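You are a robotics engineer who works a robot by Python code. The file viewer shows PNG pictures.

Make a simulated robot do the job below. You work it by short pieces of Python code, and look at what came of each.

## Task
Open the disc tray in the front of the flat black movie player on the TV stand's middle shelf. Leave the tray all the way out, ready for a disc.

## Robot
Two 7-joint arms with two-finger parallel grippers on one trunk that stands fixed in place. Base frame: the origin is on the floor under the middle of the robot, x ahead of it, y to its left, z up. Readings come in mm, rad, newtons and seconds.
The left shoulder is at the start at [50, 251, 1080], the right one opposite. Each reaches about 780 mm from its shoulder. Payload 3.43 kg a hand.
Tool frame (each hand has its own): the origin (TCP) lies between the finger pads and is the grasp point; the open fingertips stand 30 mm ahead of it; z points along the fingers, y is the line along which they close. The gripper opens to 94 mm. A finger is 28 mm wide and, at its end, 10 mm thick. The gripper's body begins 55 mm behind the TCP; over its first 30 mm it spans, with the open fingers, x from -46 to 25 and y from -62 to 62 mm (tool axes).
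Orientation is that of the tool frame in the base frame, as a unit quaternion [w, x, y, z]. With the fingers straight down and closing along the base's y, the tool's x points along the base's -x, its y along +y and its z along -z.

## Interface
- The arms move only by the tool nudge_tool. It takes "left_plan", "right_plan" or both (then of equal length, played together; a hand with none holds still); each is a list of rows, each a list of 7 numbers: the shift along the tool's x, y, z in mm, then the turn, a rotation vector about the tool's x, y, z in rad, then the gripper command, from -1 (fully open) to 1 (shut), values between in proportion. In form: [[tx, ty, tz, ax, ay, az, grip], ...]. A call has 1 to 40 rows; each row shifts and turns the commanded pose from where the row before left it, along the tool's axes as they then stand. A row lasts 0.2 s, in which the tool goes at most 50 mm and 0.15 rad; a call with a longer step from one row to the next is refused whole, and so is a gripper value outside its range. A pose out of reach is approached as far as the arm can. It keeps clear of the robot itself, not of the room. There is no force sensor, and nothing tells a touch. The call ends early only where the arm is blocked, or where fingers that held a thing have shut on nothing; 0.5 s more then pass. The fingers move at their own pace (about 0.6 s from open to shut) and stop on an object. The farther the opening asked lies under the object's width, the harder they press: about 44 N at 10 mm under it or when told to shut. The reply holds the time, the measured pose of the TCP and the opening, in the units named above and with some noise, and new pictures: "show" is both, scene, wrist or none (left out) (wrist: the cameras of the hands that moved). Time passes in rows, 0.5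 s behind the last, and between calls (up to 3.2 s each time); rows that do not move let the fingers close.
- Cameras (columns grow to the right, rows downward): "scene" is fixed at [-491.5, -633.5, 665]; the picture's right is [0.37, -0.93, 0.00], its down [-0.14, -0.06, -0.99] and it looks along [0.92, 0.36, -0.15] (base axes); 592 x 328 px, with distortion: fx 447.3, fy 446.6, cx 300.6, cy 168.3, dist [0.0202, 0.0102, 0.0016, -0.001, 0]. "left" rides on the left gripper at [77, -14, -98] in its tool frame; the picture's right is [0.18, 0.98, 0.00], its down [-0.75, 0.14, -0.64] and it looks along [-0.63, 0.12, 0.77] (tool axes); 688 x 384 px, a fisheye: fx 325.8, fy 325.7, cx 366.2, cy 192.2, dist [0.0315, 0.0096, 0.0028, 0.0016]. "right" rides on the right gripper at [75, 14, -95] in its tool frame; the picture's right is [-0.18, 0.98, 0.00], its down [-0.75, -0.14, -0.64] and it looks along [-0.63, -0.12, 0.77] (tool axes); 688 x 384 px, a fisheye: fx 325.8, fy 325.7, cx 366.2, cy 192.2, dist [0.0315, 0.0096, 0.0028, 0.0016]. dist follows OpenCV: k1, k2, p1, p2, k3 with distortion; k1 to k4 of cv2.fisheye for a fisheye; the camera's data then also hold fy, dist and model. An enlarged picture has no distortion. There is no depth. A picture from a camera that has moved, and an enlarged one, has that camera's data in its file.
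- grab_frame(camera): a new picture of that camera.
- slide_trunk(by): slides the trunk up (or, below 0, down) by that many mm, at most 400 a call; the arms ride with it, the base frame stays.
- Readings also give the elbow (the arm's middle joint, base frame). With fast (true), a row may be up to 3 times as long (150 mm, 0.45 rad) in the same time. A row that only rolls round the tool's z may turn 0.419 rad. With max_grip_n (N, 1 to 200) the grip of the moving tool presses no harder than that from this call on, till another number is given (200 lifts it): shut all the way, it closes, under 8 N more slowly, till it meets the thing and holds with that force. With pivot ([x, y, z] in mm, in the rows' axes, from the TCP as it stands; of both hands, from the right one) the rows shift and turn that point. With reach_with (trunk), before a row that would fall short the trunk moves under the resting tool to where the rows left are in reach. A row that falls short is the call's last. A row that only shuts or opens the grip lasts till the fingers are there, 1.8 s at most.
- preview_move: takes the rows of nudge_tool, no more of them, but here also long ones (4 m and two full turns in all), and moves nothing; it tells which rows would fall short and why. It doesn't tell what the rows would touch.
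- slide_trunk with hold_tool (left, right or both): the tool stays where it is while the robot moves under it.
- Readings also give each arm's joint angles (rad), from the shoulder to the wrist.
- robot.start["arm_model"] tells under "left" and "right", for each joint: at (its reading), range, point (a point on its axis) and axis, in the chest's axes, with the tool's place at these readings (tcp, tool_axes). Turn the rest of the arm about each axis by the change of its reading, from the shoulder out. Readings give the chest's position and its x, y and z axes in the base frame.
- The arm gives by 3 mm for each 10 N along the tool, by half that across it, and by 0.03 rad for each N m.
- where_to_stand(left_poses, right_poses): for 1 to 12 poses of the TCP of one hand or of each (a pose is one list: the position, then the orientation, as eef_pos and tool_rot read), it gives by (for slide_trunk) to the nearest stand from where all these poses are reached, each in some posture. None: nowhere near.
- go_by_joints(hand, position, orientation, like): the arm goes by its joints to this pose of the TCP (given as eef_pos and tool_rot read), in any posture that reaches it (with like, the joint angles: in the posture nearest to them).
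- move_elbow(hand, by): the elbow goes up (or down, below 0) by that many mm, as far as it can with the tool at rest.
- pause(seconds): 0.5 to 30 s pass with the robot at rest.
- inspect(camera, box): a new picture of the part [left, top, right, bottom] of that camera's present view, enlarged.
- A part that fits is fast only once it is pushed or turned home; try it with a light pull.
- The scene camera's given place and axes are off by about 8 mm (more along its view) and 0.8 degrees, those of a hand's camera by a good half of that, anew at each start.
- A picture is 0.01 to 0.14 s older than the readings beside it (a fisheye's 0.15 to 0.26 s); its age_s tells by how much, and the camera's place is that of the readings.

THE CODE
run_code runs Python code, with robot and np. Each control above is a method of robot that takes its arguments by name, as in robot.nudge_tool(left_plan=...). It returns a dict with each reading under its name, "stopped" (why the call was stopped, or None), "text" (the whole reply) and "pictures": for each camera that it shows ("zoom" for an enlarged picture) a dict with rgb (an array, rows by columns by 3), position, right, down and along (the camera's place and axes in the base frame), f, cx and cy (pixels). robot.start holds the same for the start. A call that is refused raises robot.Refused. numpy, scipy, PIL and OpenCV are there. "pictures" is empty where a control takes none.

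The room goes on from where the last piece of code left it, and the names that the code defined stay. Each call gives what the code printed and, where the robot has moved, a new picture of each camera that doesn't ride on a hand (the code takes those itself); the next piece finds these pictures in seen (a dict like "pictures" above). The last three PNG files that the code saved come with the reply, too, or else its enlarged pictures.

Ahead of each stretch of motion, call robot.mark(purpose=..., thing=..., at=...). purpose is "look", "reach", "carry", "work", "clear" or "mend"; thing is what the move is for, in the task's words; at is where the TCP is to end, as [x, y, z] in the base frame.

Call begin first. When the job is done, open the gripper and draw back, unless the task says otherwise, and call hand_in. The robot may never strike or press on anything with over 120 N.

Request:
begin()

```text
The code runs in /workdir/runs/start0.
time: 0.0
left_eef_pos: [279.4, -1.0, 602.6]
left_tool_rot: [0.0, 0.0, 1.0, 0.0]
left_width: 94.2
left_joint angles: [0.202, 0.017, -0.997, 1.548, 0.18, -1.644, 1.0]
left_elbow: [119.0, 239.4, 791.5]
right_eef_pos: [302.1, -378.7, 590.6]
right_tool_rot: [0.001, 0.0, 1.0, 0.0]
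right_width: 94.2
right_joint angles: [-0.014, 0.958, -0.579, 1.717, 0.817, -1.192, 0.482]
right_elbow: [63.9, -488.9, 899.7]
trunk travel left (down, up): [-296.0, 136.0]
chest position: [-0.2, -0.1, 1080.1]
chest axes: [[1.0, -0.0004, 0.0], [0.0004, 1.0, 0.0], [0.0, 0.0, 1.0]]
at 0 s; pictures: scene
```

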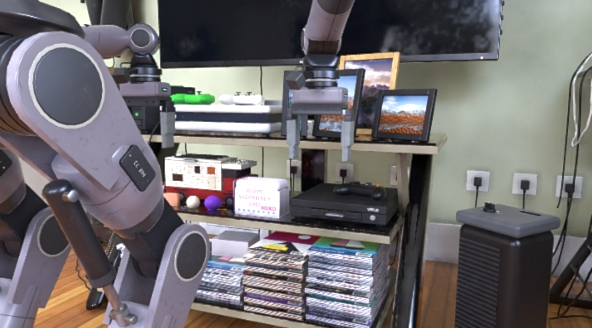

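```python
from PIL import Image
print(robot.start.keys())
print(robot.start['arm_model'])
r=robot.inspect(camera='scene',box=[280,170,410,240])
print(r['text'])
z=r['pictures']['zoom']; print({k:v for k,v in z.items() if k!='rgb'}, z['rgb'].shape)
Image.fromarray(z['rgb']).save('z0.png')
z0=z
for c in ['left','right']:
    r=robot.grab_frame(camera=c); p=r['pictures'][c]; print({k:v for k,v in p.items() if k!='rgb'})
    Image.fromarray(p['rgb']).save(c+'0.png')
    globals()[c+'0']=p
```

```text
dict_keys(['stopped', 'text', 'time', 'left_eef_pos', 'left_tool_rot', 'left_width', 'left_joint angles', 'left_elbow', 'right_eef_pos', 'right_tool_rot', 'right_width', 'right_joint angles', 'right_elbow', 'trunk travel left (down, up)', 'chest position', 'chest axes', 'pictures', 'arm_model'])
{'left': {'at': [0.20176, 0.0171, -0.99711, 1.54846, 0.17907, -1.64427, 0.99955], 'range': [[-1.15192, 2.96706], [-0.40143, 2.56563], [-2.56563, 2.56563], [0.03491, 2.51327], [-2.86234, 2.86234], [-2.00713, 2.00713], [-3.00197, 3.00197]], 'point': [[50.0, 186.7, 0.0], [50.0, 251.1, 0.0], [67.9, 252.7, -87.5], [120.3, 239.4, -289.6], [173.8, 162.8, -302.5], [279.3, -1.5, -288.3], [279.3, -1.5, -343.3]], 'axis': [[0.0, -1.0, 0.0], [0.9797, 0.0, 0.2005], [-0.2004, -0.0171, 0.9796], [-0.821, -0.5427, -0.1775], [-0.539, 0.8392, -0.0729], [-0.8414, -0.5404, 0.0001], [0.0004, -0.0003, 1.0]], 'slides': [False, False, False, False, False, False, False], 'tcp': [279.3, -1.5, -478.3], 'tool_axes': [[-1.0, 0.0003, 0.0004], [0.0003, 1.0, 0.0003], [-0.0004, 0.0003, -1.0]]}, 'right': {'at': [-0.01309, 0.95801, -0.57945, 1.71723, 0.81647, -1.19206, 0.48206], 'range': [[-1.15192, 2.96706], [-0.40143, 2.56563], [-2.56563, 2.56563], [0.03491, 2.51327], [-2.86234, 2.86234], [-2.00713, 2.00713], [-3.00197,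 3.00197]], 'point': [[50.0, -186.7, 0.0], [50.0, -251.1, 0.0], [49.3, -324.2, -51.3], [64.4, -488.3, -180.3], [142.5, -463.8, -227.1], [303.7, -379.4, -299.6], [303.7, -379.5, -354.6]], 'axis': [[0.0, -1.0, 0.0], [-0.9999, 0.0, 0.0131], [-0.0076, -0.8181, -0.5751], [0.5565, -0.4812, 0.6773], [0.823, 0.431, -0.37], [0.4641, -0.8858, 0.0004], [-0.0001, -0.0005, -1.0]], 'slides': [False, False, False, False, False, False, False], 'tcp': [303.6, -379.5, -489.6], 'tool_axes': [[-1.0, -0.0006, 0.0001], [-0.0006, 1.0, -0.0005], [-0.0001, -0.0005, -1.0]]}}
4.56 times; it has an f, cx and cy of its own
{'position': array([-491.5, -633.5,  665. ]), 'right': array([ 0.3682, -0.9297,  0.    ]), 'down': array([-0.1396, -0.0553, -0.9887]), 'along': array([ 0.9192,  0.3641, -0.1502]), 'f': 2038.6, 'cx': 93.7, 'cy': -3.2, 'age_s': 0.04} (328, 592, 3)
{'position': array([202. , -14. , 699.9]), 'right': array([-1.845e-01,  9.828e-01,  5.000e-04]), 'down': array([0.7545, 0.1413, 0.6409]), 'along': array([ 0.6298,  0.1186, -0.7677]), 'f': 325.8, 'cx': 366.2, 'cy': 192.2, 'fy': 325.7, 'dist': array([0.0315, 0.0096, 0.0028, 0.0016]), 'model': 'fisheye', 'age_s': 0.178}
{'position': array([ 228.4, -364.9,  686.4]), 'right': array([ 1.831e-01,  9.830e-01, -8.000e-04]), 'down': array([ 0.7532, -0.1398,  0.6428]), 'along': array([ 0.6318, -0.1184, -0.7661]), 'f': 325.8, 'cx': 366.2, 'cy': 192.2, 'fy': 325.7, 'dist': array([0.0315, 0.0096, 0.0028, 0.0016]), 'model': 'fisheye', 'age_s': 0.237}
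at 0 s; pictures: z0.png, left0.png, right0.png
```

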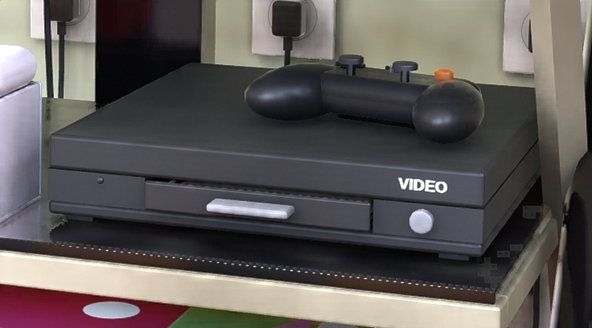

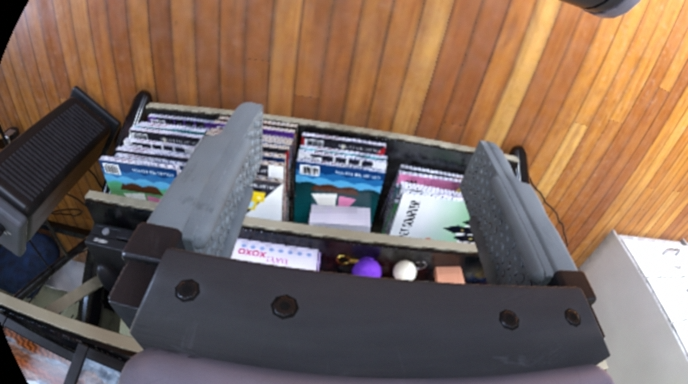

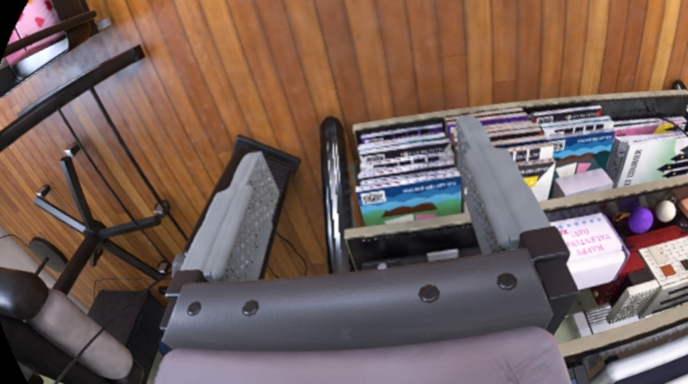

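```python
def zoom(cam,box,name,scale=2):
    r=robot.inspect(camera=cam,box=box)
    z=r['pictures']['zoom']; print(r['text'],{k:v for k,v in z.items() if k!='rgb'}, z['rgb'].shape)
    im=Image.fromarray(z['rgb']); im=im.resize((im.width*scale,im.height*scale),Image.LANCZOS); im.save(name+'.png')
    return z
z1=zoom('scene',[288,186,388,241],'z1')
z2=zoom('right',[340,210,500,300],'z2')
z3=zoom('left',[50,180,190,300],'z3')
```

```text
5.92 times; it has an f, cx and cy of its own {'position': array([-491.5, -633.5,  665. ]), 'right': array([ 0.3682, -0.9297,  0.    ]), 'down': array([-0.1396, -0.0553, -0.9887]), 'along': array([ 0.9192,  0.3641, -0.1502]), 'f': 2647.7, 'cx': 74.5, 'cy': -103.5, 'age_s': 0.04} (328, 592, 3)
3.97 times; it has an f, cx and cy of its own {'position': array([ 228.4, -364.9,  686.4]), 'right': array([ 1.831e-01,  9.830e-01, -8.000e-04]), 'down': array([ 0.7532, -0.1398,  0.6428]), 'along': array([ 0.6318, -0.1184, -0.7661]), 'f': 1293.0, 'cx': 107.9, 'cy': 74.7, 'age_s': 0.237} (688, 688, 3)
2.56 times; it has an f, cx and cy of its own {'position': array([202. , -14. , 699.9]), 'right': array([-1.845e-01,  9.828e-01,  5.000e-04]), 'down': array([0.7545, 0.1413, 0.6409]), 'along': array([ 0.6298,  0.1186, -0.7677]), 'f': 832.8, 'cx': 1182.4, 'cy': 164.0, 'age_s': 0.178} (688, 688, 3)
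at 0 s; pictures: z1.png, z2.png, z3.png
```

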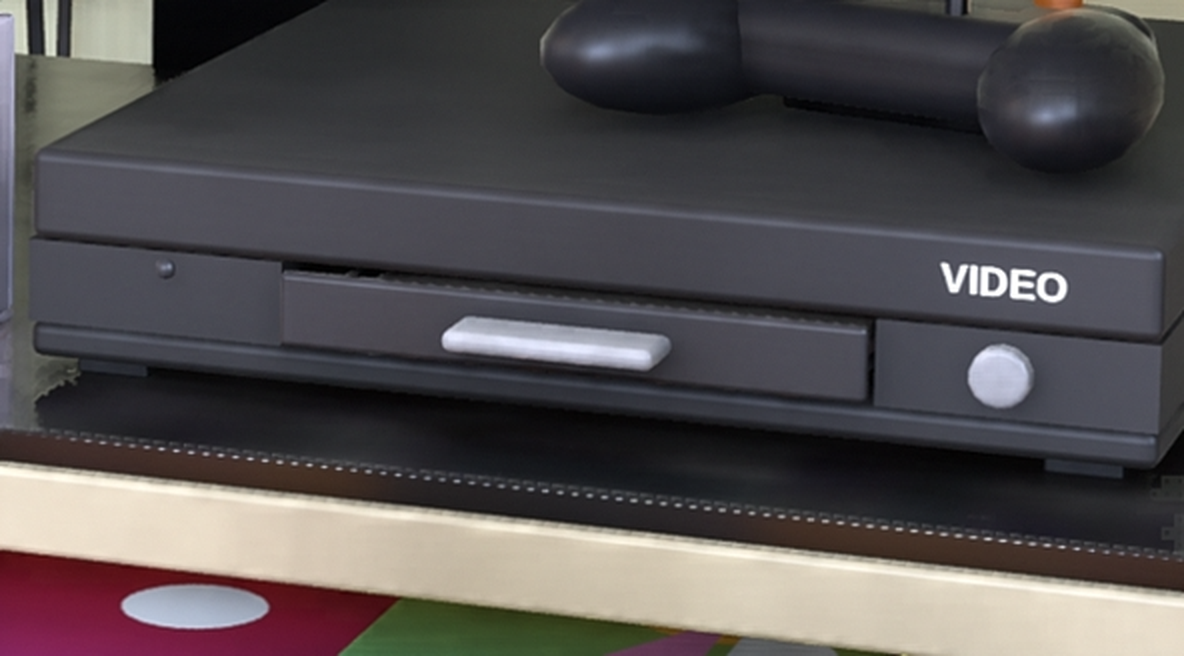

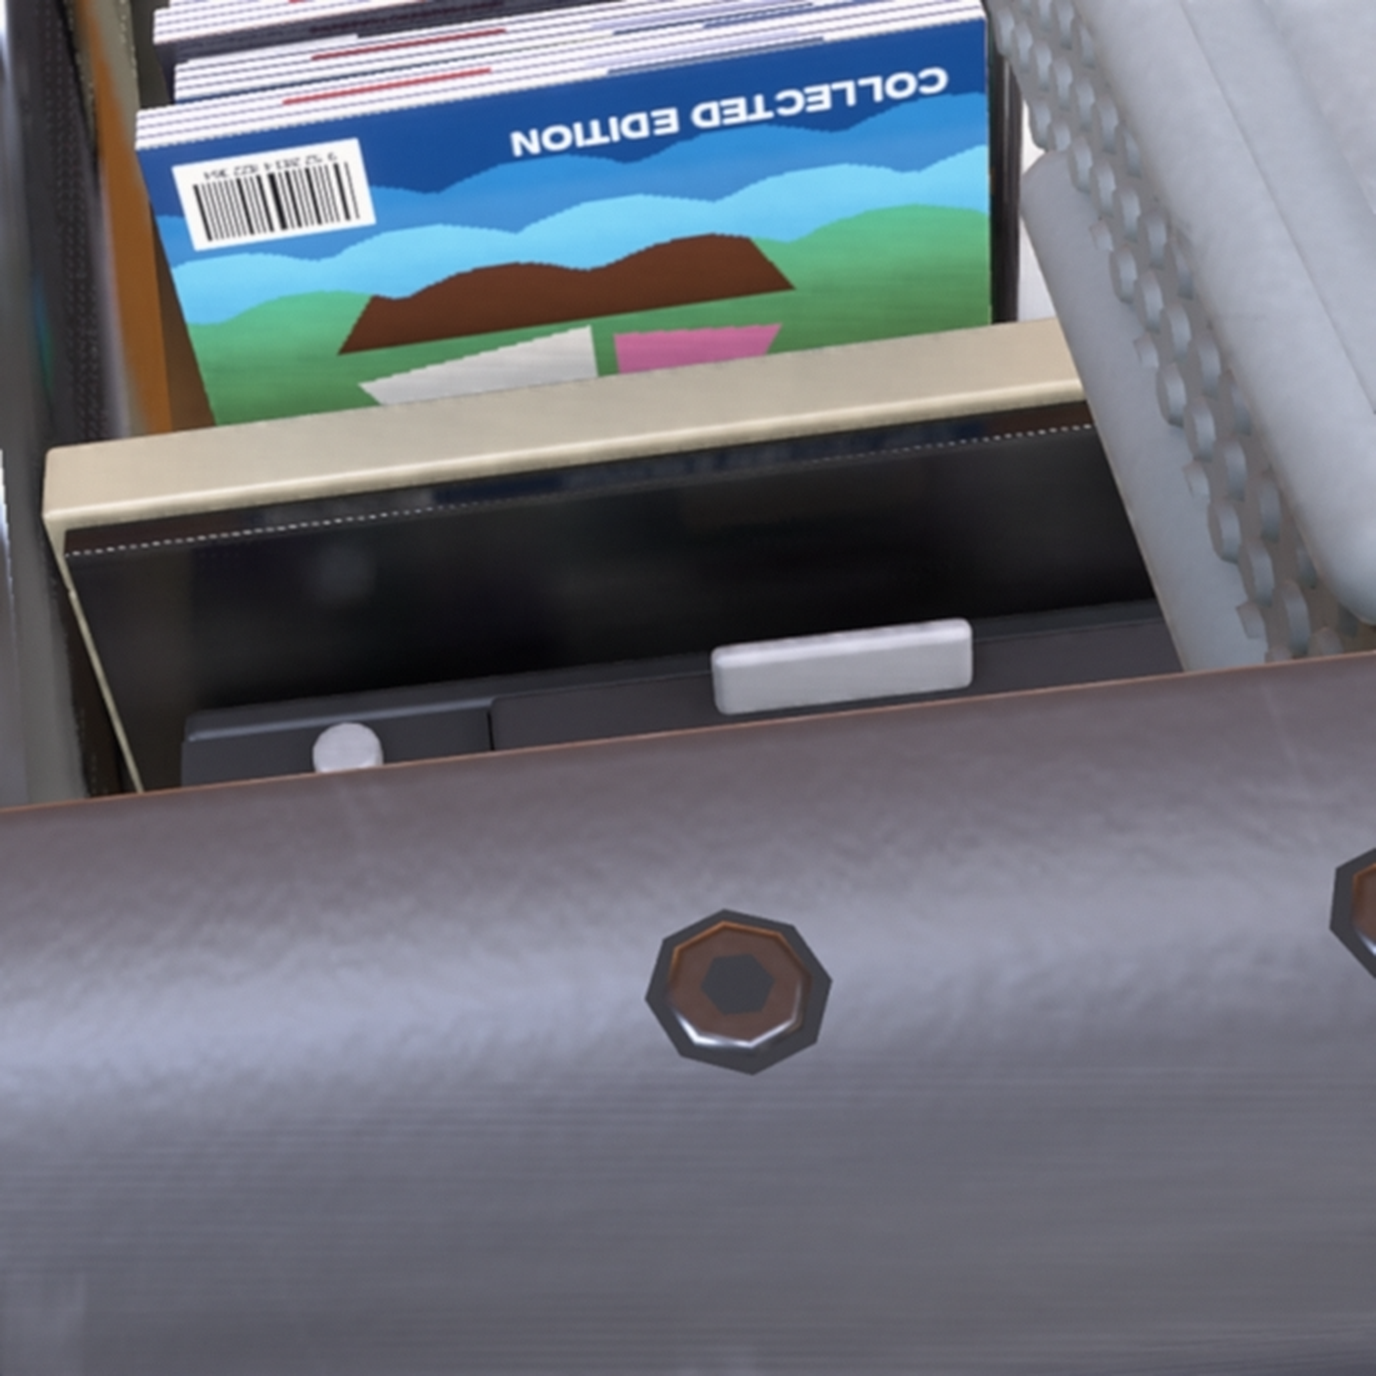

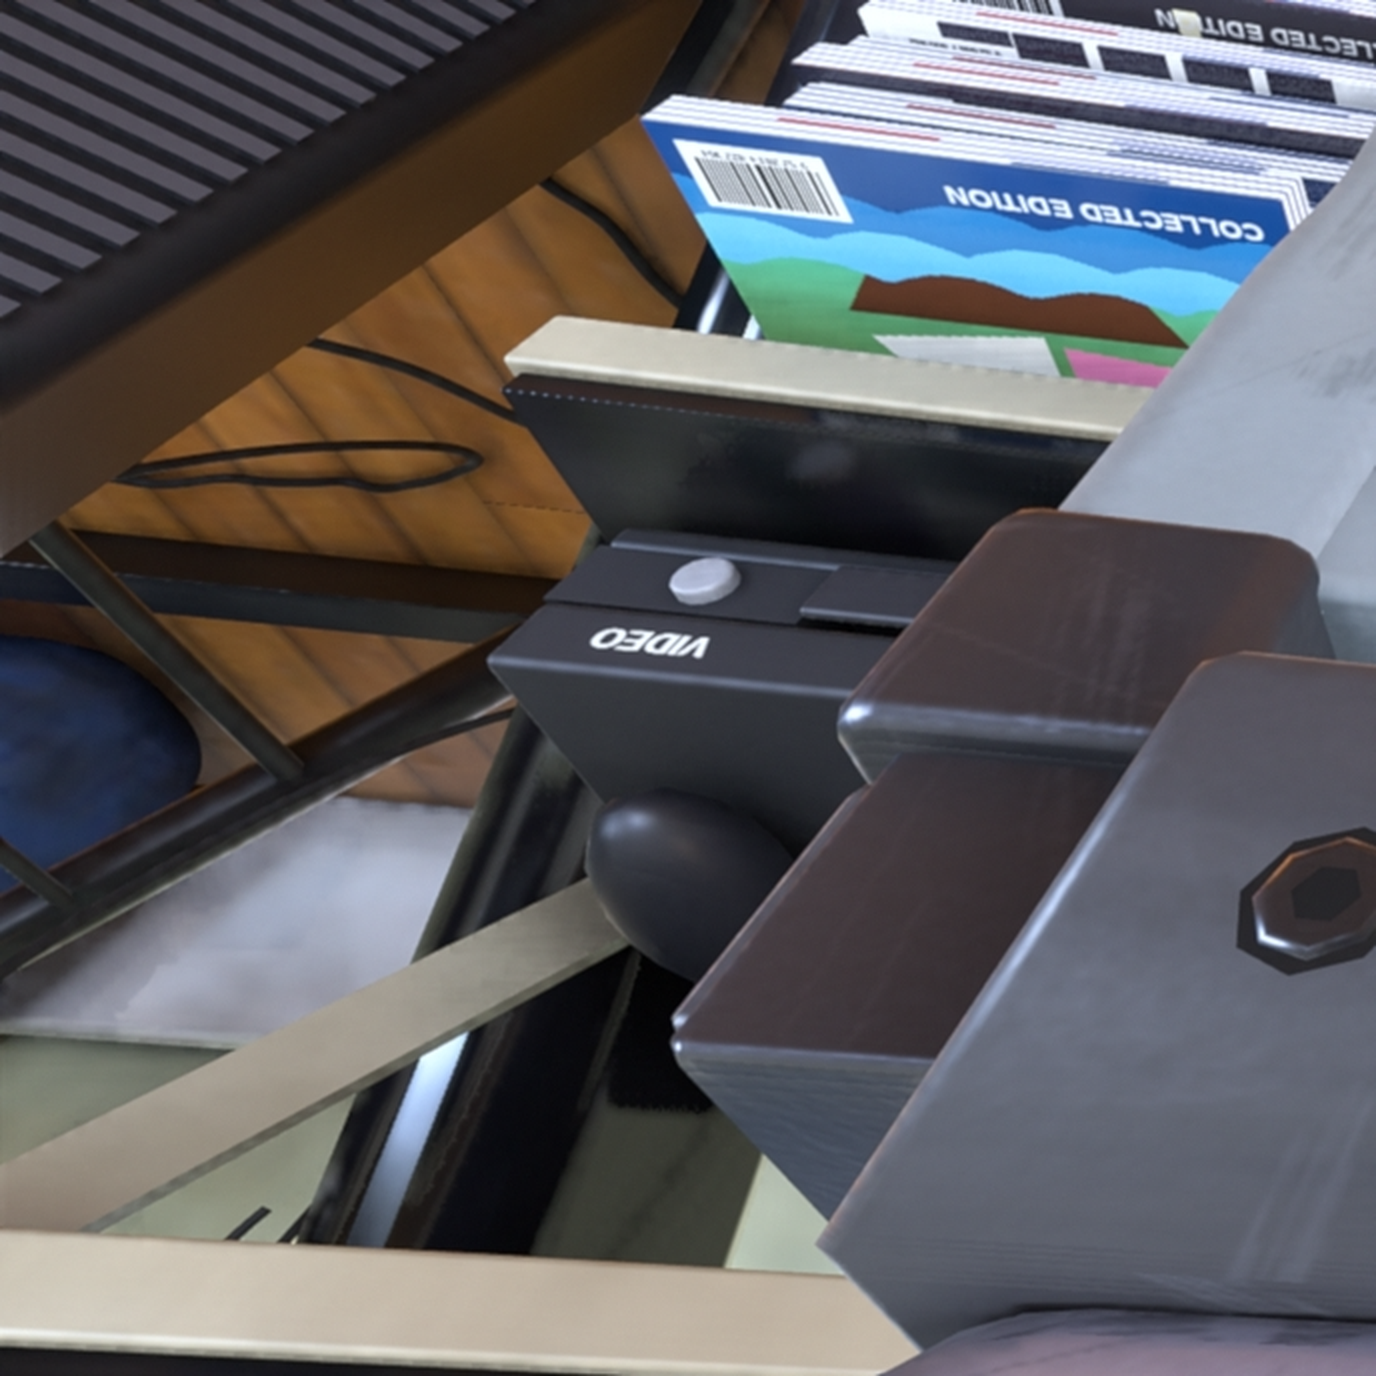

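```python
def ray(p,u,v,s=2):
    u=(u+0.5)/s-0.5; v=(v+0.5)/s-0.5
    d=p['along']+p['right']*(u-p['cx'])/p['f']+p['down']*(v-p['cy'])/p['f']
    return np.array(p['position'],float), d/np.linalg.norm(d)
def tri(*rs):
    A=np.zeros((3,3));b=np.zeros(3)
    for o,d in rs:
        M=np.eye(3)-np.outer(d,d);A+=M;b+=M@o
    x=np.linalg.solve(A,b)
    return x.round(1),[round(float(np.linalg.norm(np.cross(x-o,d))),1) for o,d in rs]
def proj(p,X,s=2):
    d=np.array(X)-p['position']; w=d@p['along']
    return ((p['cx']+p['f']*(d@p['right'])/w+0.5)*s-0.5,(p['cy']+p['f']*(d@p['down'])/w+0.5)*s-0.5)
def onz(r,z):
    o,d=r; return (o+d*(z-o[2])/d[2]).round(1)
print('button',tri(ray(z1,997,378),ray(z2,347,750),ray(z3,703,578)))
print('button LR',tri(ray(z2,347,750),ray(z3,703,578)))
print('button SR',tri(ray(z1,997,378),ray(z2,347,750)))
print('tab L',tri(ray(z1,444,343),ray(z2,968,625)))
print('tab R',tri(ray(z1,652,360),ray(z2,715,655)))
print('shelf corner',tri(ray(z2,47,517),ray(z3,507,360)),tri(ray(z2,47,517),ray(z3,507,360),ray(z0,501,310,1)))
print('mag corner',tri(ray(z2,137,147),ray(z3,641,119)))
print('barcode',tri(ray(z2,172,166),ray(z3,672,139)),tri(ray(z2,376,222),ray(z3,853,223)))
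print('tray front lower right',tri(ray(z1,866,402),ray(z2,493,699),ray(z3,838,566)))
print('top right corner',tri(ray(z1,1161,252),ray(z3,490,661)))
```

```text
button (array([ 629.7, -404.1,  377.6]), [19.3, 11.6, 10.2])
button LR (array([ 643.2, -416. ,  376.4]), [2.9, 2.9])
button SR (array([ 626.9, -403.2,  373.2]), [15.1, 15.1])
tab L (array([ 622.1, -281.3,  367. ]), [16.7, 16.7])
tab R (array([ 616.2, -330.2,  370.8]), [15.8, 15.8])
shelf corner (array([ 595.6, -466.9,  347.6]), [1.6, 1.6]) (array([ 587.7, -457.5,  345. ]), [10.2, 9.8, 19.1])
mag corner (array([ 538. , -438.3,  306.9]), [0.1, 0.1])
barcode (array([ 543.6, -432.6,  307.2]), [0.0, 0.0]) (array([ 567.8, -396.3,  304.6]), [0.4, 0.4])
tray front lower right (array([ 630.4, -375.4,  368.6]), [19.3, 11.8, 9.7])
top right corner (array([ 630.8, -429.8,  407.4]), [13.5, 13.5])
at 0 s; pictures: none, as the robot has not moved
```

```python
z4=zoom('scene',[260,60,380,170],'z4')
z5=zoom('right',[150,90,590,330],'z5')
z6=zoom('scene',[100,100,460,328],'z6')
for n,uv in dict(tabL=(968,625),tabR=(715,655),tabLb=(971,683),tabRb=(720,714)).items():
    print(n,onz(ray(z2,*uv),378))
print('shelf edge',onz(ray(z2,47,517),347.6),onz(ray(z2,1078,385),347.6))
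print('tray low edge',onz(ray(z2,493,699),366),onz(ray(z2,1160,618),366))
```

```text
2.98 times; it has an f, cx and cy of its own {'position': array([-491.5, -633.5,  665. ]), 'right': array([ 0.3682, -0.9297,  0.    ]), 'down': array([-0.1396, -0.0553, -0.9887]), 'along': array([ 0.9192,  0.3641, -0.1502]), 'f': 1332.8, 'cx': 238.1, 'cy': 323.2, 'age_s': 0.04} (328, 592, 3)
1.26 times; it has an f, cx and cy of its own {'position': array([ 228.4, -364.9,  686.4]), 'right': array([ 1.831e-01,  9.830e-01, -8.000e-04]), 'down': array([ 0.7532, -0.1398,  0.6428]), 'along': array([ 0.6318, -0.1184, -0.7661]), 'f': 411.4, 'cx': 335.8, 'cy': 313.5, 'age_s': 0.237} (688, 688, 3)
1.44 times; it has an f, cx and cy of its own {'position': array([-491.5, -633.5,  665. ]), 'right': array([ 0.3682, -0.9297,  0.    ]), 'down': array([-0.1396, -0.0553, -0.9887]), 'along': array([ 0.9192,  0.3641, -0.1502]), 'f': 645.0, 'cx': 325.0, 'cy': 98.5, 'age_s': 0.04} (328, 592, 3)
tabL [ 620.1 -297.5  378. ]
tabR [ 620.3 -343.8  378. ]
tabLb [ 637.4 -296.9  378. ]
tabRb [ 638.1 -343.9  378. ]
shelf edge [ 593.3 -466.6  347.6] [ 592.7 -270.9  347.6]
tray low edge [ 641.2 -386.7  366. ] [ 639.9 -258.9  366. ]
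at 0 s; pictures: z4.png, z5.png, z6.png
```

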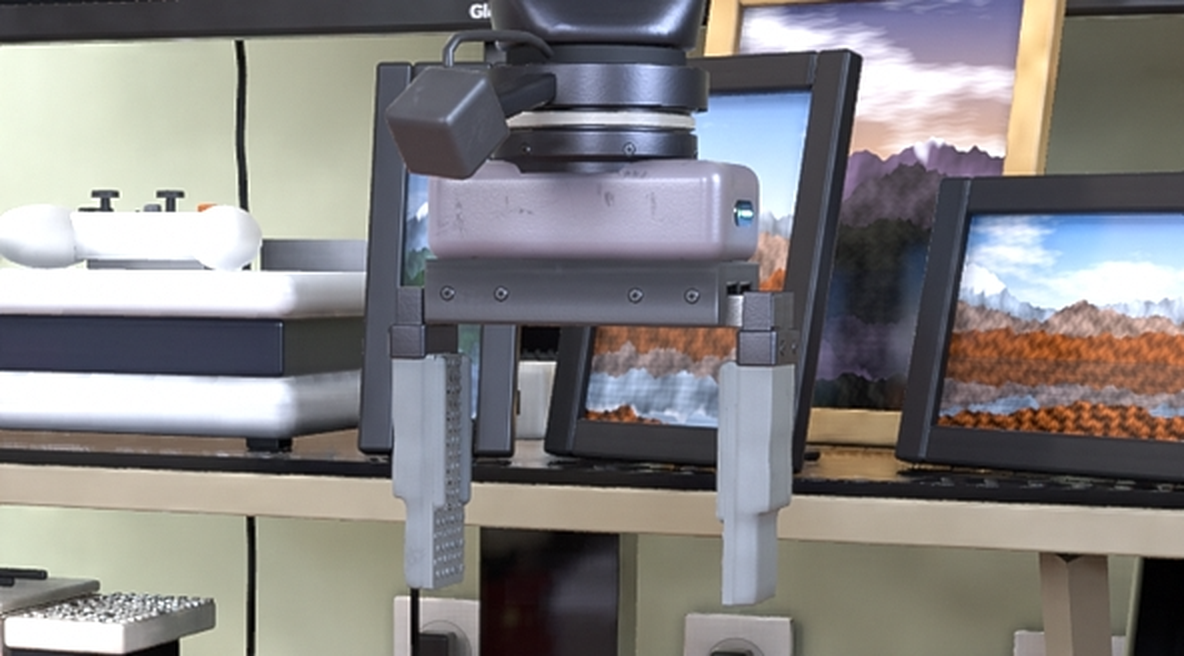

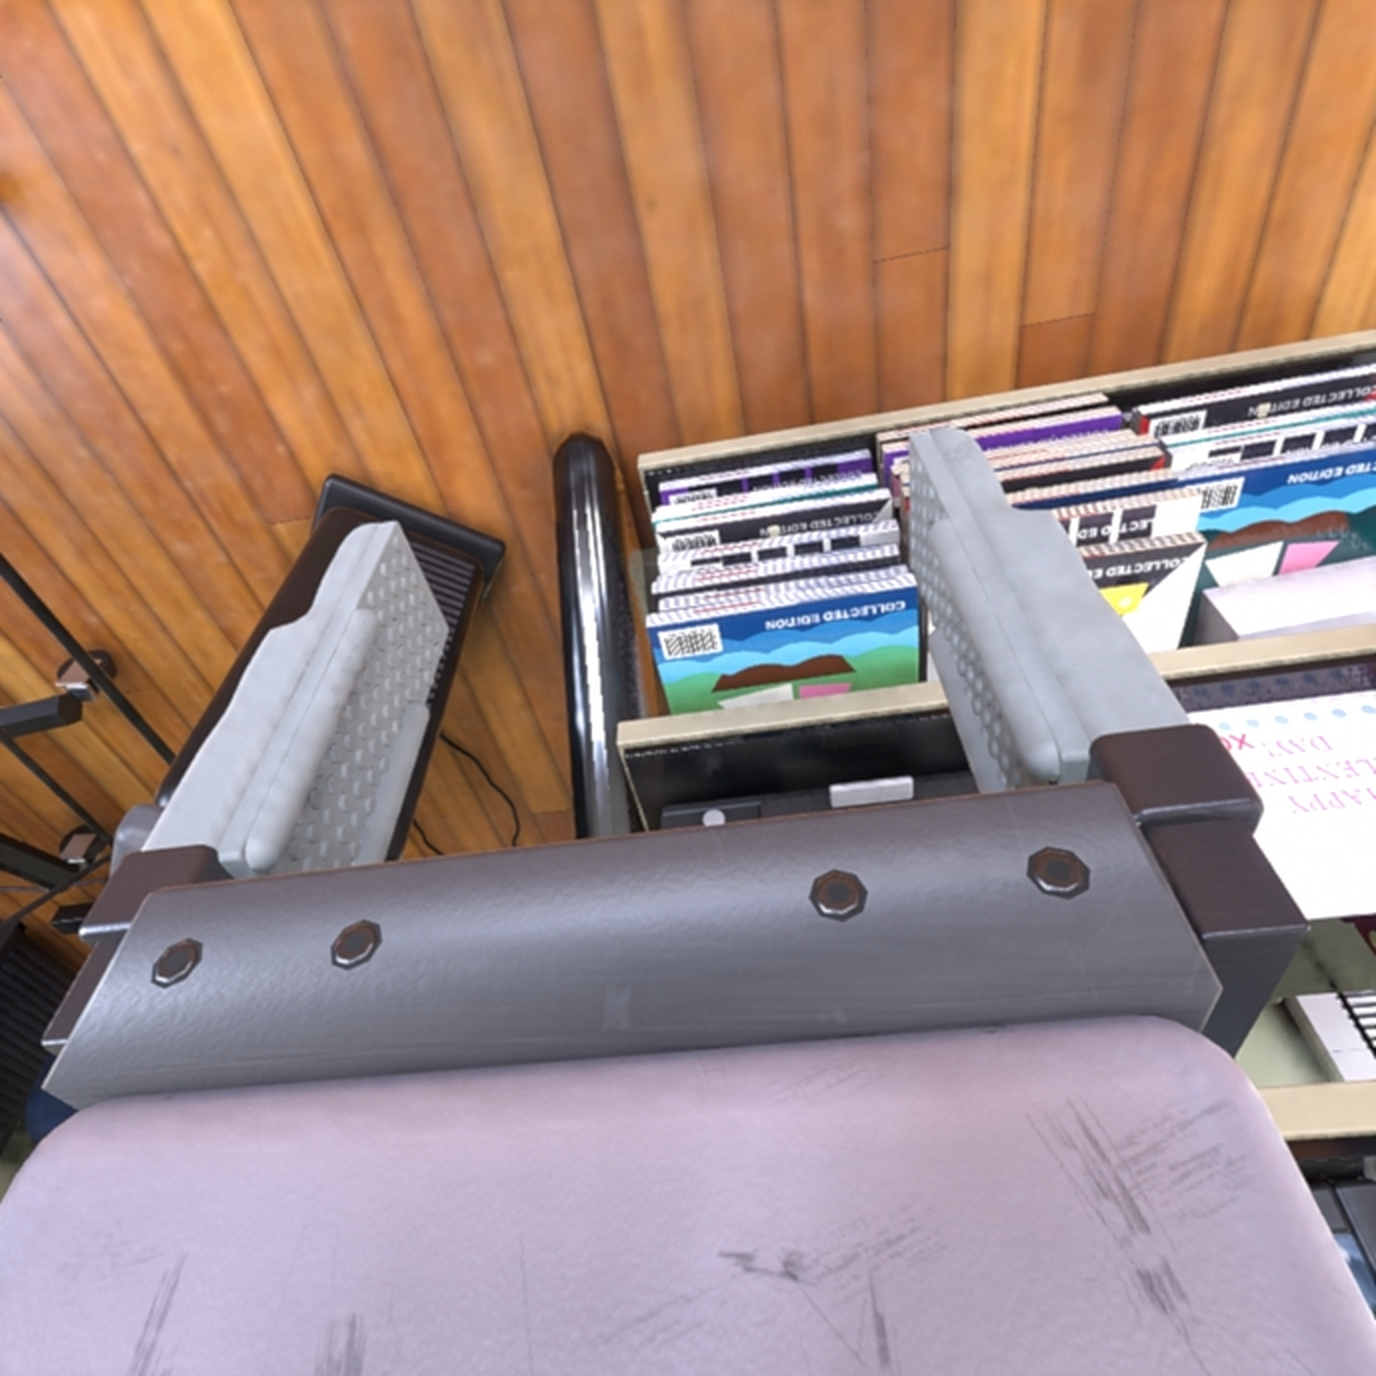

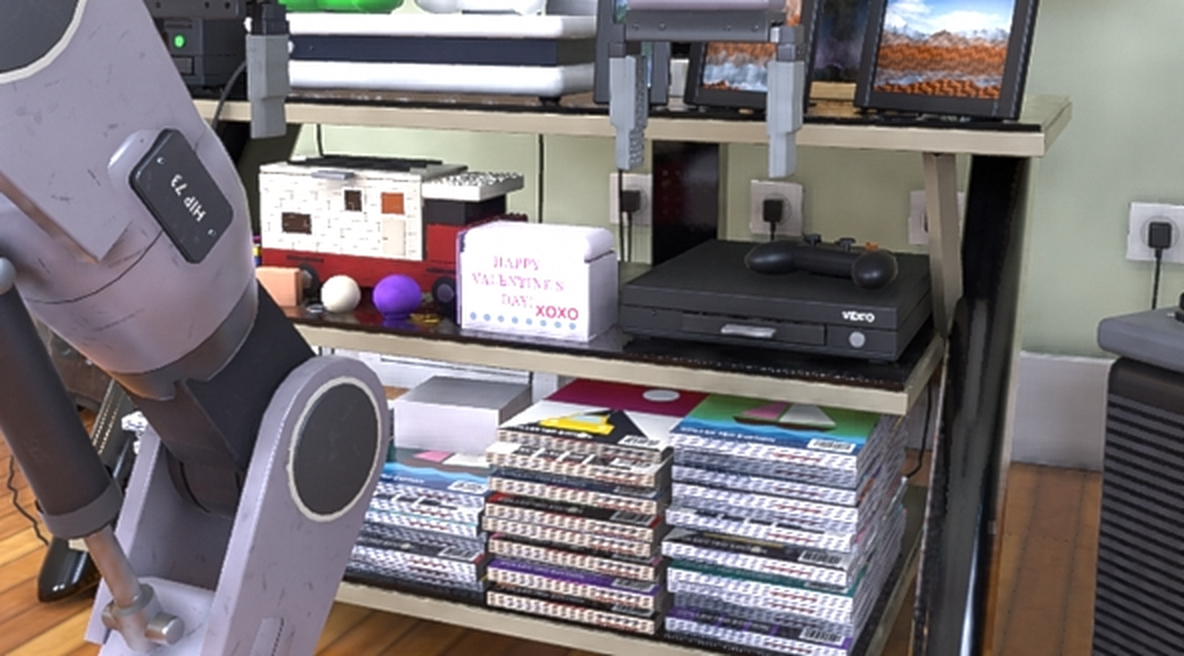

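```python
from scipy.spatial.transform import Rotation as Rot, Slerp
def q2R(q): return Rot.from_quat([q[1],q[2],q[3],q[0]]).as_matrix()
def R2q(R):
    q=Rot.from_matrix(R).as_quat(); return [float(q[3]),float(q[0]),float(q[1]),float(q[2])]
S=robot.start
P0=np.array(S['right_eef_pos']);R0=q2R(S['right_tool_rot'])
def ony(r,y):
    o,d=r; return (o+d*(y-o[1])/d[1])
def onx(r,x):
    o,d=r; return (o+d*(x-o[0])/d[0])
for uv,y in [((395,520),-47),((448,630),-47),((910,435),47),((910,585),47),((372,610),-47),((428,705),-47)]:
    print(uv,(R0.T@(ony(ray(z5,*uv),P0[1]+y)-P0)).round(1))
for t in [(10,47,30),(-10,47,30),(10,-57,30),(-10,-57,30),(10,-47,30)]:
    print(t,np.round(proj(z4,P0+R0@np.array(t))))
print('left tip',np.round(proj(z6,[279.4,-1-52,572.6])))
print('button proj',proj(z1,[643.2,-416,376.4]))
print('top shelf edge', [onx(ray(z3,400,1355),x).round() for x in (590,620,650)], [onx(ray(z6,1040,135),x).round() for x in (590,620,650)])
def Rp(deg,yaw=0):
    a=np.radians(deg); z=np.array([np.cos(a),0,-np.sin(a)]); y=np.array([0,1.,0]); 
    return Rot.from_euler('z',yaw,degrees=True).as_matrix()@np.column_stack([np.cross(y,z),y,z])
for d in (15,20,25,30,35,45):
    R=Rp(d); tip=np.array([632,-320,373.]); P=tip-30*R[:,2]
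    poses=[list(map(float,P+[dx,0,0]))+R2q(R) for dx in (5,-60,-130,-190)]
    print(d,P.round(),(P+R@[75,14,-95]).round(),robot.where_to_stand(right_poses=poses)['text'])
```

```text
(395, 520) [  7.2 -47.   24. ]
(448, 630) [-18.1 -47.   24.4]
(910, 435) [-11.2  47.   57.5]
(910, 585) [-50.1  47.   57.7]
(372, 610) [  3.3 -47.    4.2]
(428, 705) [-19.4 -47.    5.6]
(10, 47, 30) [502. 575.]
(-10, 47, 30) [524. 568.]
(10, -57, 30) [822. 590.]
(-10, -57, 30) [838. 583.]
(10, -47, 30) [790. 589.]
left tip [297. 131.]
button proj (np.float64(1128.962652854234), np.float64(315.54991817165046))
top shelf edge [array([ 590., -296.,  590.]), array([ 620., -318.,  581.]), array([ 650., -340.,  572.])] [array([ 590., -544.,  558.]), array([ 620., -541.,  555.]), array([ 650., -539.,  552.])]
15 [ 603. -320.  381.] [ 492. -306.  333.] by: None
20 [ 604. -320.  383.] [ 489. -306.  345.] by: None
25 [ 605. -320.  386.] [ 487. -306.  358.] by: None
30 [ 606. -320.  388.] [ 486. -306.  371.] by: None
35 [ 607. -320.  390.] [ 487. -306.  383.] by: None
45 [ 611. -320.  394.] [ 491. -306.  408.] by: None
at 0 s; pictures: scene
```

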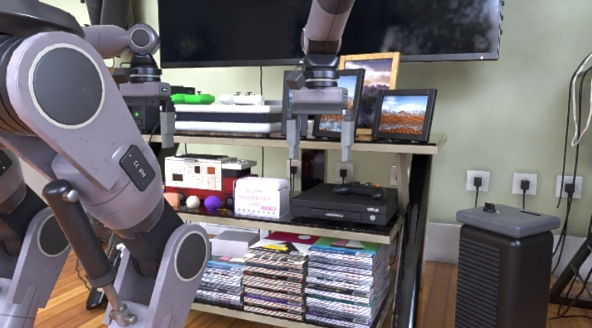

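```python
def rows_to(P,R,poses,grips):
    out=[]
    for (P2,R2),g in zip(poses,grips):
        out.append([float(v) for v in list(R.T@(P2-P))+list(Rot.from_matrix(R.T@R2).as_rotvec())+[g]]); P,R=P2,R2
    return out
for d in (0,20,30,45,60,75):
    R=Rp(d); tip=np.array([632,-320,373.]); P=tip-30*R[:,2]
    print(d,[robot.where_to_stand(right_poses=[list(map(float,P+[dx,0,0]))+R2q(R)])['text'] for dx in (5,-60,-130,-190)])
    print(robot.preview_move(right_plan=rows_to(P0,R0,[(P,R)],[-1]))['text'])
```

```text
0 ['by: None', 'by: None', 'by: None', 'by: -200.0']
right hand would fall short: row 1 (row 1: the arm is stretched; short by 152.0 mm and 0.646 rad; the last pose is in reach with the trunk moved by -250.0 mm; with reach_with the robot looks for a place from which the rows are in reach)
20 ['by: None', 'by: -200.0', 'by: -200.0', 'by: -200.0']
right hand would fall short: row 1 (row 1: the arm is stretched; short by 137.0 mm and 0.436 rad; the last pose is in reach with the trunk moved by -250.0 mm; with reach_with the robot looks for a place from which the rows are in reach)
30 ['by: None', 'by: -200.0', 'by: -200.0', 'by: -200.0']
right hand would fall short: row 1 (row 1: the arm is stretched; short by 135.0 mm and 0.384 rad; the last pose is in reach with the trunk moved by -250.0 mm; with reach_with the robot looks for a place from which the rows are in reach)
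45 ['by: None', 'by: -200.0', 'by: -200.0', 'by: -200.0']
right hand would fall short: row 1 (row 1: the arm is stretched; short by 133.0 mm and 0.279 rad; the last pose is in reach with the trunk moved by -250.0 mm; with reach_with the robot looks for a place from which the rows are in reach)
60 ['by: None', 'by: -200.0', 'by: -200.0', 'by: -200.0']
right hand would fall short: row 1 (row 1: the arm is stretched; short by 145.0 mm and 0.192 rad; the last pose is in reach with the trunk moved by -200.0 mm; with reach_with the robot looks for a place from which the rows are in reach)
75 ['by: None', 'by: -200.0', 'by: -200.0', 'by: -200.0']
right hand would fall short: row 1 (row 1: the arm is stretched; short by 166.0 mm and 0.122 rad; the last pose is in reach with the trunk moved by -250.0 mm; with reach_with the robot looks for a place from which the rows are in reach)
at 0 s; pictures: scene
```

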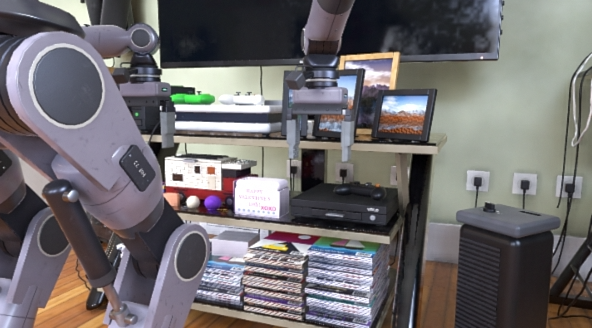

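```python
robot.mark(purpose='reach',thing='disc tray',at=[548,-320,392])
r=robot.slide_trunk(by=-250); print(r['text'])
def state(r): return np.array(r['right_eef_pos'],float),q2R(r['right_tool_rot'])
P,R=state(r)
def path(P,R,P2,R2,n,ease=True):
    sl=Slerp([0,1],Rot.from_matrix([R,R2])); out=[]
    for i in range(1,n+1):
        t=i/n; s=(0.5*t+0.5*(3*t*t-2*t**3)) if ease else t
        out.append((P+(P2-P)*s,sl(min(s,1)).as_matrix()))
    return out
Pp=np.array([548,-320,392.]);Rg=Rp(30)
ps=path(P,R,Pp,Rg,10)
full=ps+path(Pp,Rg,np.array([612,-320,386.]),Rg,3)+path(np.array([612,-320,386.]),Rg,np.array([420,-320,386.]),Rg,10)
print(robot.preview_move(right_plan=rows_to(P,R,full,[-0.5]*len(full)))['text'])
```

```text
time: 2.3
left_eef_pos: [279.0, -3.1, 456.0]
left_tool_rot: [0.0, 0.0, 1.0, 0.0]
left_width: 94.2
left_joint angles: [0.202, 0.017, -0.998, 1.55, 0.18, -1.648, 1.0]
left_elbow: [118.5, 239.5, 643.1]
left hand out of reach, approached as far as the arm can: row 1 (row 1: the arm would meet the robot's body; short by 103.0 mm and 0.0 rad)
right_eef_pos: [302.5, -380.0, 444.6]
right_tool_rot: [0.001, 0.0, 1.0, -0.001]
right_width: 94.2
right_joint angles: [-0.012, 0.96, -0.579, 1.719, 0.819, -1.194, 0.483]
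right_elbow: [64.5, -487.8, 754.0]
trunk travel left (down, up): [-149.0, 283.0]
chest position: [-1.1, -0.2, 931.9]
chest axes: [[1.0, 0.0, 0.0], [0.0, 1.0, 0.0], [0.0, 0.0, 1.0]]
right hand would fall short: row 12, 13 (row 12: the arm is stretched; short by 9.0 mm and 0.0 rad; another posture of the arm reaches the last pose; with reach_with the robot looks for a place from which the rows are in reach)
at 2 s; pictures: scene
```

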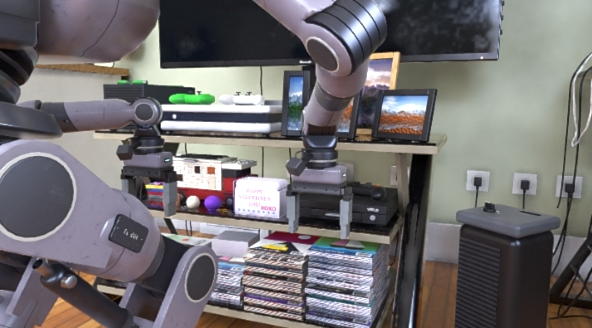

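```python
r=robot.slide_trunk(by=-80,hold_tool='left'); print(r['text'])
P,R=state(r)
ps=path(P,R,Pp,Rg,10)
full=ps+path(Pp,Rg,np.array([612,-320,386.]),Rg,3)+path(np.array([612,-320,386.]),Rg,np.array([420,-320,386.]),Rg,10)
print(robot.preview_move(right_plan=rows_to(P,R,full,[-0.5]*len(full)))['text'])
p=robot.grab_frame(camera='right')['pictures']['right'];Image.fromarray(p['rgb']).save('right1.png')
```

```text
time: 3.7
left_eef_pos: [279.2, -2.6, 455.9]
left_tool_rot: [0.0, 0.0, 1.0, 0.0]
left_width: 94.2
left_joint angles: [0.223, 0.01, -0.977, 1.714, 0.197, -1.827, 1.016]
left_elbow: [124.3, 236.2, 591.5]
left hand out of reach, approached as far as the arm can: row 1
right_eef_pos: [303.6, -378.6, 391.2]
right_tool_rot: [0.001, 0.0, 1.0, 0.0]
right_width: 94.2
right_joint angles: [-0.012, 0.958, -0.579, 1.719, 0.817, -1.194, 0.483]
right_elbow: [65.9, -486.7, 698.6]
trunk travel left (down, up): [-95.0, 337.0]
chest position: [0.8, -1.4, 878.8]
chest axes: [[1.0, 0.0, 0.0], [0.0, 1.0, 0.0], [0.0, 0.0, 1.0]]
every row is in reach
at 4 s; pictures: scene, right1.png
```

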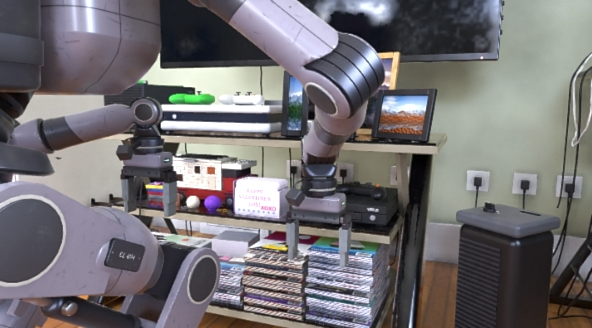

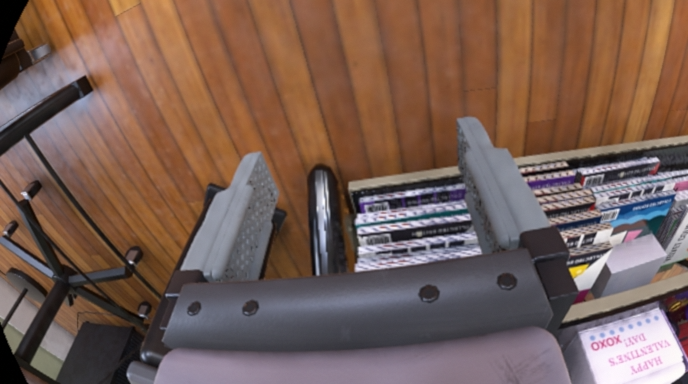

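```python
robot.mark(purpose='reach',thing='disc tray',at=[548,-320,392])
r=robot.nudge_tool(right_plan=rows_to(P,R,ps,[-0.5]*len(ps)),show='wrist'); print(r['text'])
Pc,Rc=ps[-1]
P,R=state(r)
p=robot.grab_frame(camera='right')['pictures']['right'];Image.fromarray(p['rgb']).resize((1376,768),Image.LANCZOS).save('right2.png')
```

```text
time: 6.0
left_eef_pos: [279.7, -1.1, 453.7]
left_tool_rot: [0.0, 0.0, 1.0, 0.0]
left_width: 94.2
left_joint angles: [0.223, 0.01, -0.979, 1.71, 0.197, -1.824, 1.016]
left_elbow: [127.9, 237.4, 591.0]
right_eef_pos: [546.4, -320.6, 389.9]
right_tool_rot: [0.498, 0.0, 0.867, -0.001]
right_width: 70.8
right_joint angles: [0.185, 0.335, -0.314, 1.098, -0.154, -0.197, 0.604]
right_elbow: [122.7, -343.8, 605.8]
right joints allow a turn about the tool's z of: [2.443, -5.76]
trunk travel left (down, up): [-95.0, 337.0]
chest position: [0.8, -1.4, 879.2]
chest axes: [[1.0, 0.0, 0.0], [0.0, 1.0, -0.0001], [0.0, 0.0001, 1.0]]
at 6 s; pictures: scene, right2.png
```

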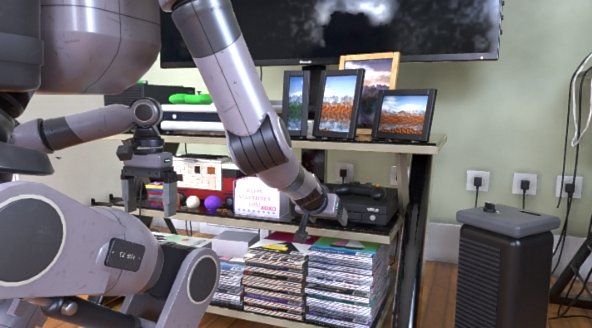

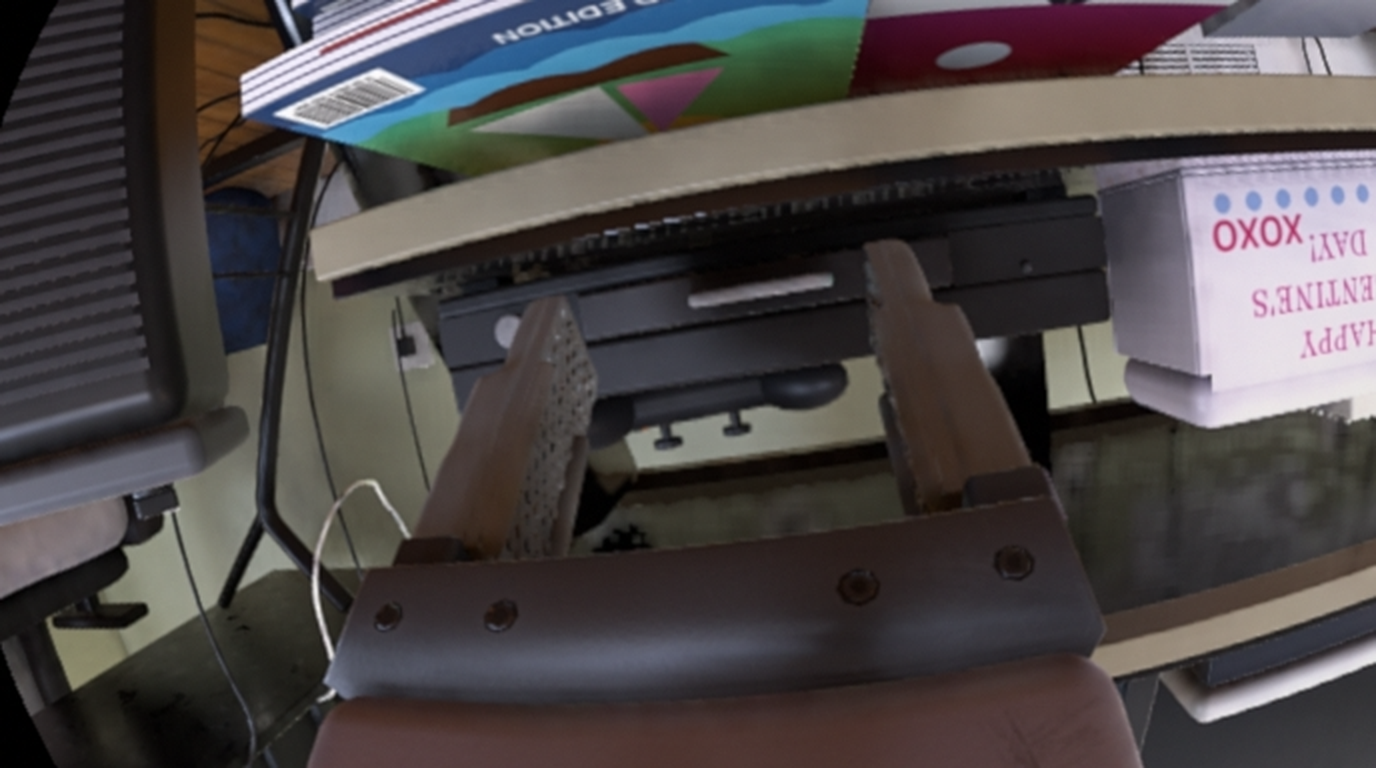

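```python
P1,R1=P.copy(),R.copy()
z7=zoom('right',[240,70,470,230],'z7')
z8=zoom('right',[110,10,300,190],'z8')
z9=zoom('scene',[280,180,410,252],'z9')
```

```text
2.75 times; it has an f, cx and cy of its own {'position': array([ 426.8, -305. ,  373.4]), 'right': array([0.0934, 0.9829, 0.1583]), 'down': array([-0.1753, -0.1403,  0.9744]), 'along': array([ 0.9801, -0.1188,  0.1592]), 'f': 895.3, 'cx': 380.3, 'cy': 473.4, 'age_s': 0.237} (688, 688, 3)
2.38 times; it has an f, cx and cy of its own {'position': array([ 426.8, -305. ,  373.4]), 'right': array([0.0934, 0.9829, 0.1583]), 'down': array([-0.1753, -0.1403,  0.9744]), 'along': array([ 0.9801, -0.1188,  0.1592]), 'f': 774.6, 'cx': 847.0, 'cy': 647.7, 'age_s': 0.237} (688, 688, 3)
4.56 times; it has an f, cx and cy of its own {'position': array([-491.5, -633.5,  665. ]), 'right': array([ 0.3682, -0.9297,  0.    ]), 'down': array([-0.1396, -0.0553, -0.9887]), 'along': array([ 0.9192,  0.3641, -0.1502]), 'f': 2038.6, 'cx': 93.7, 'cy': -53.3, 'age_s': 0.04} (328, 592, 3)
at 6 s; pictures: z7.png, z8.png, z9.png
```

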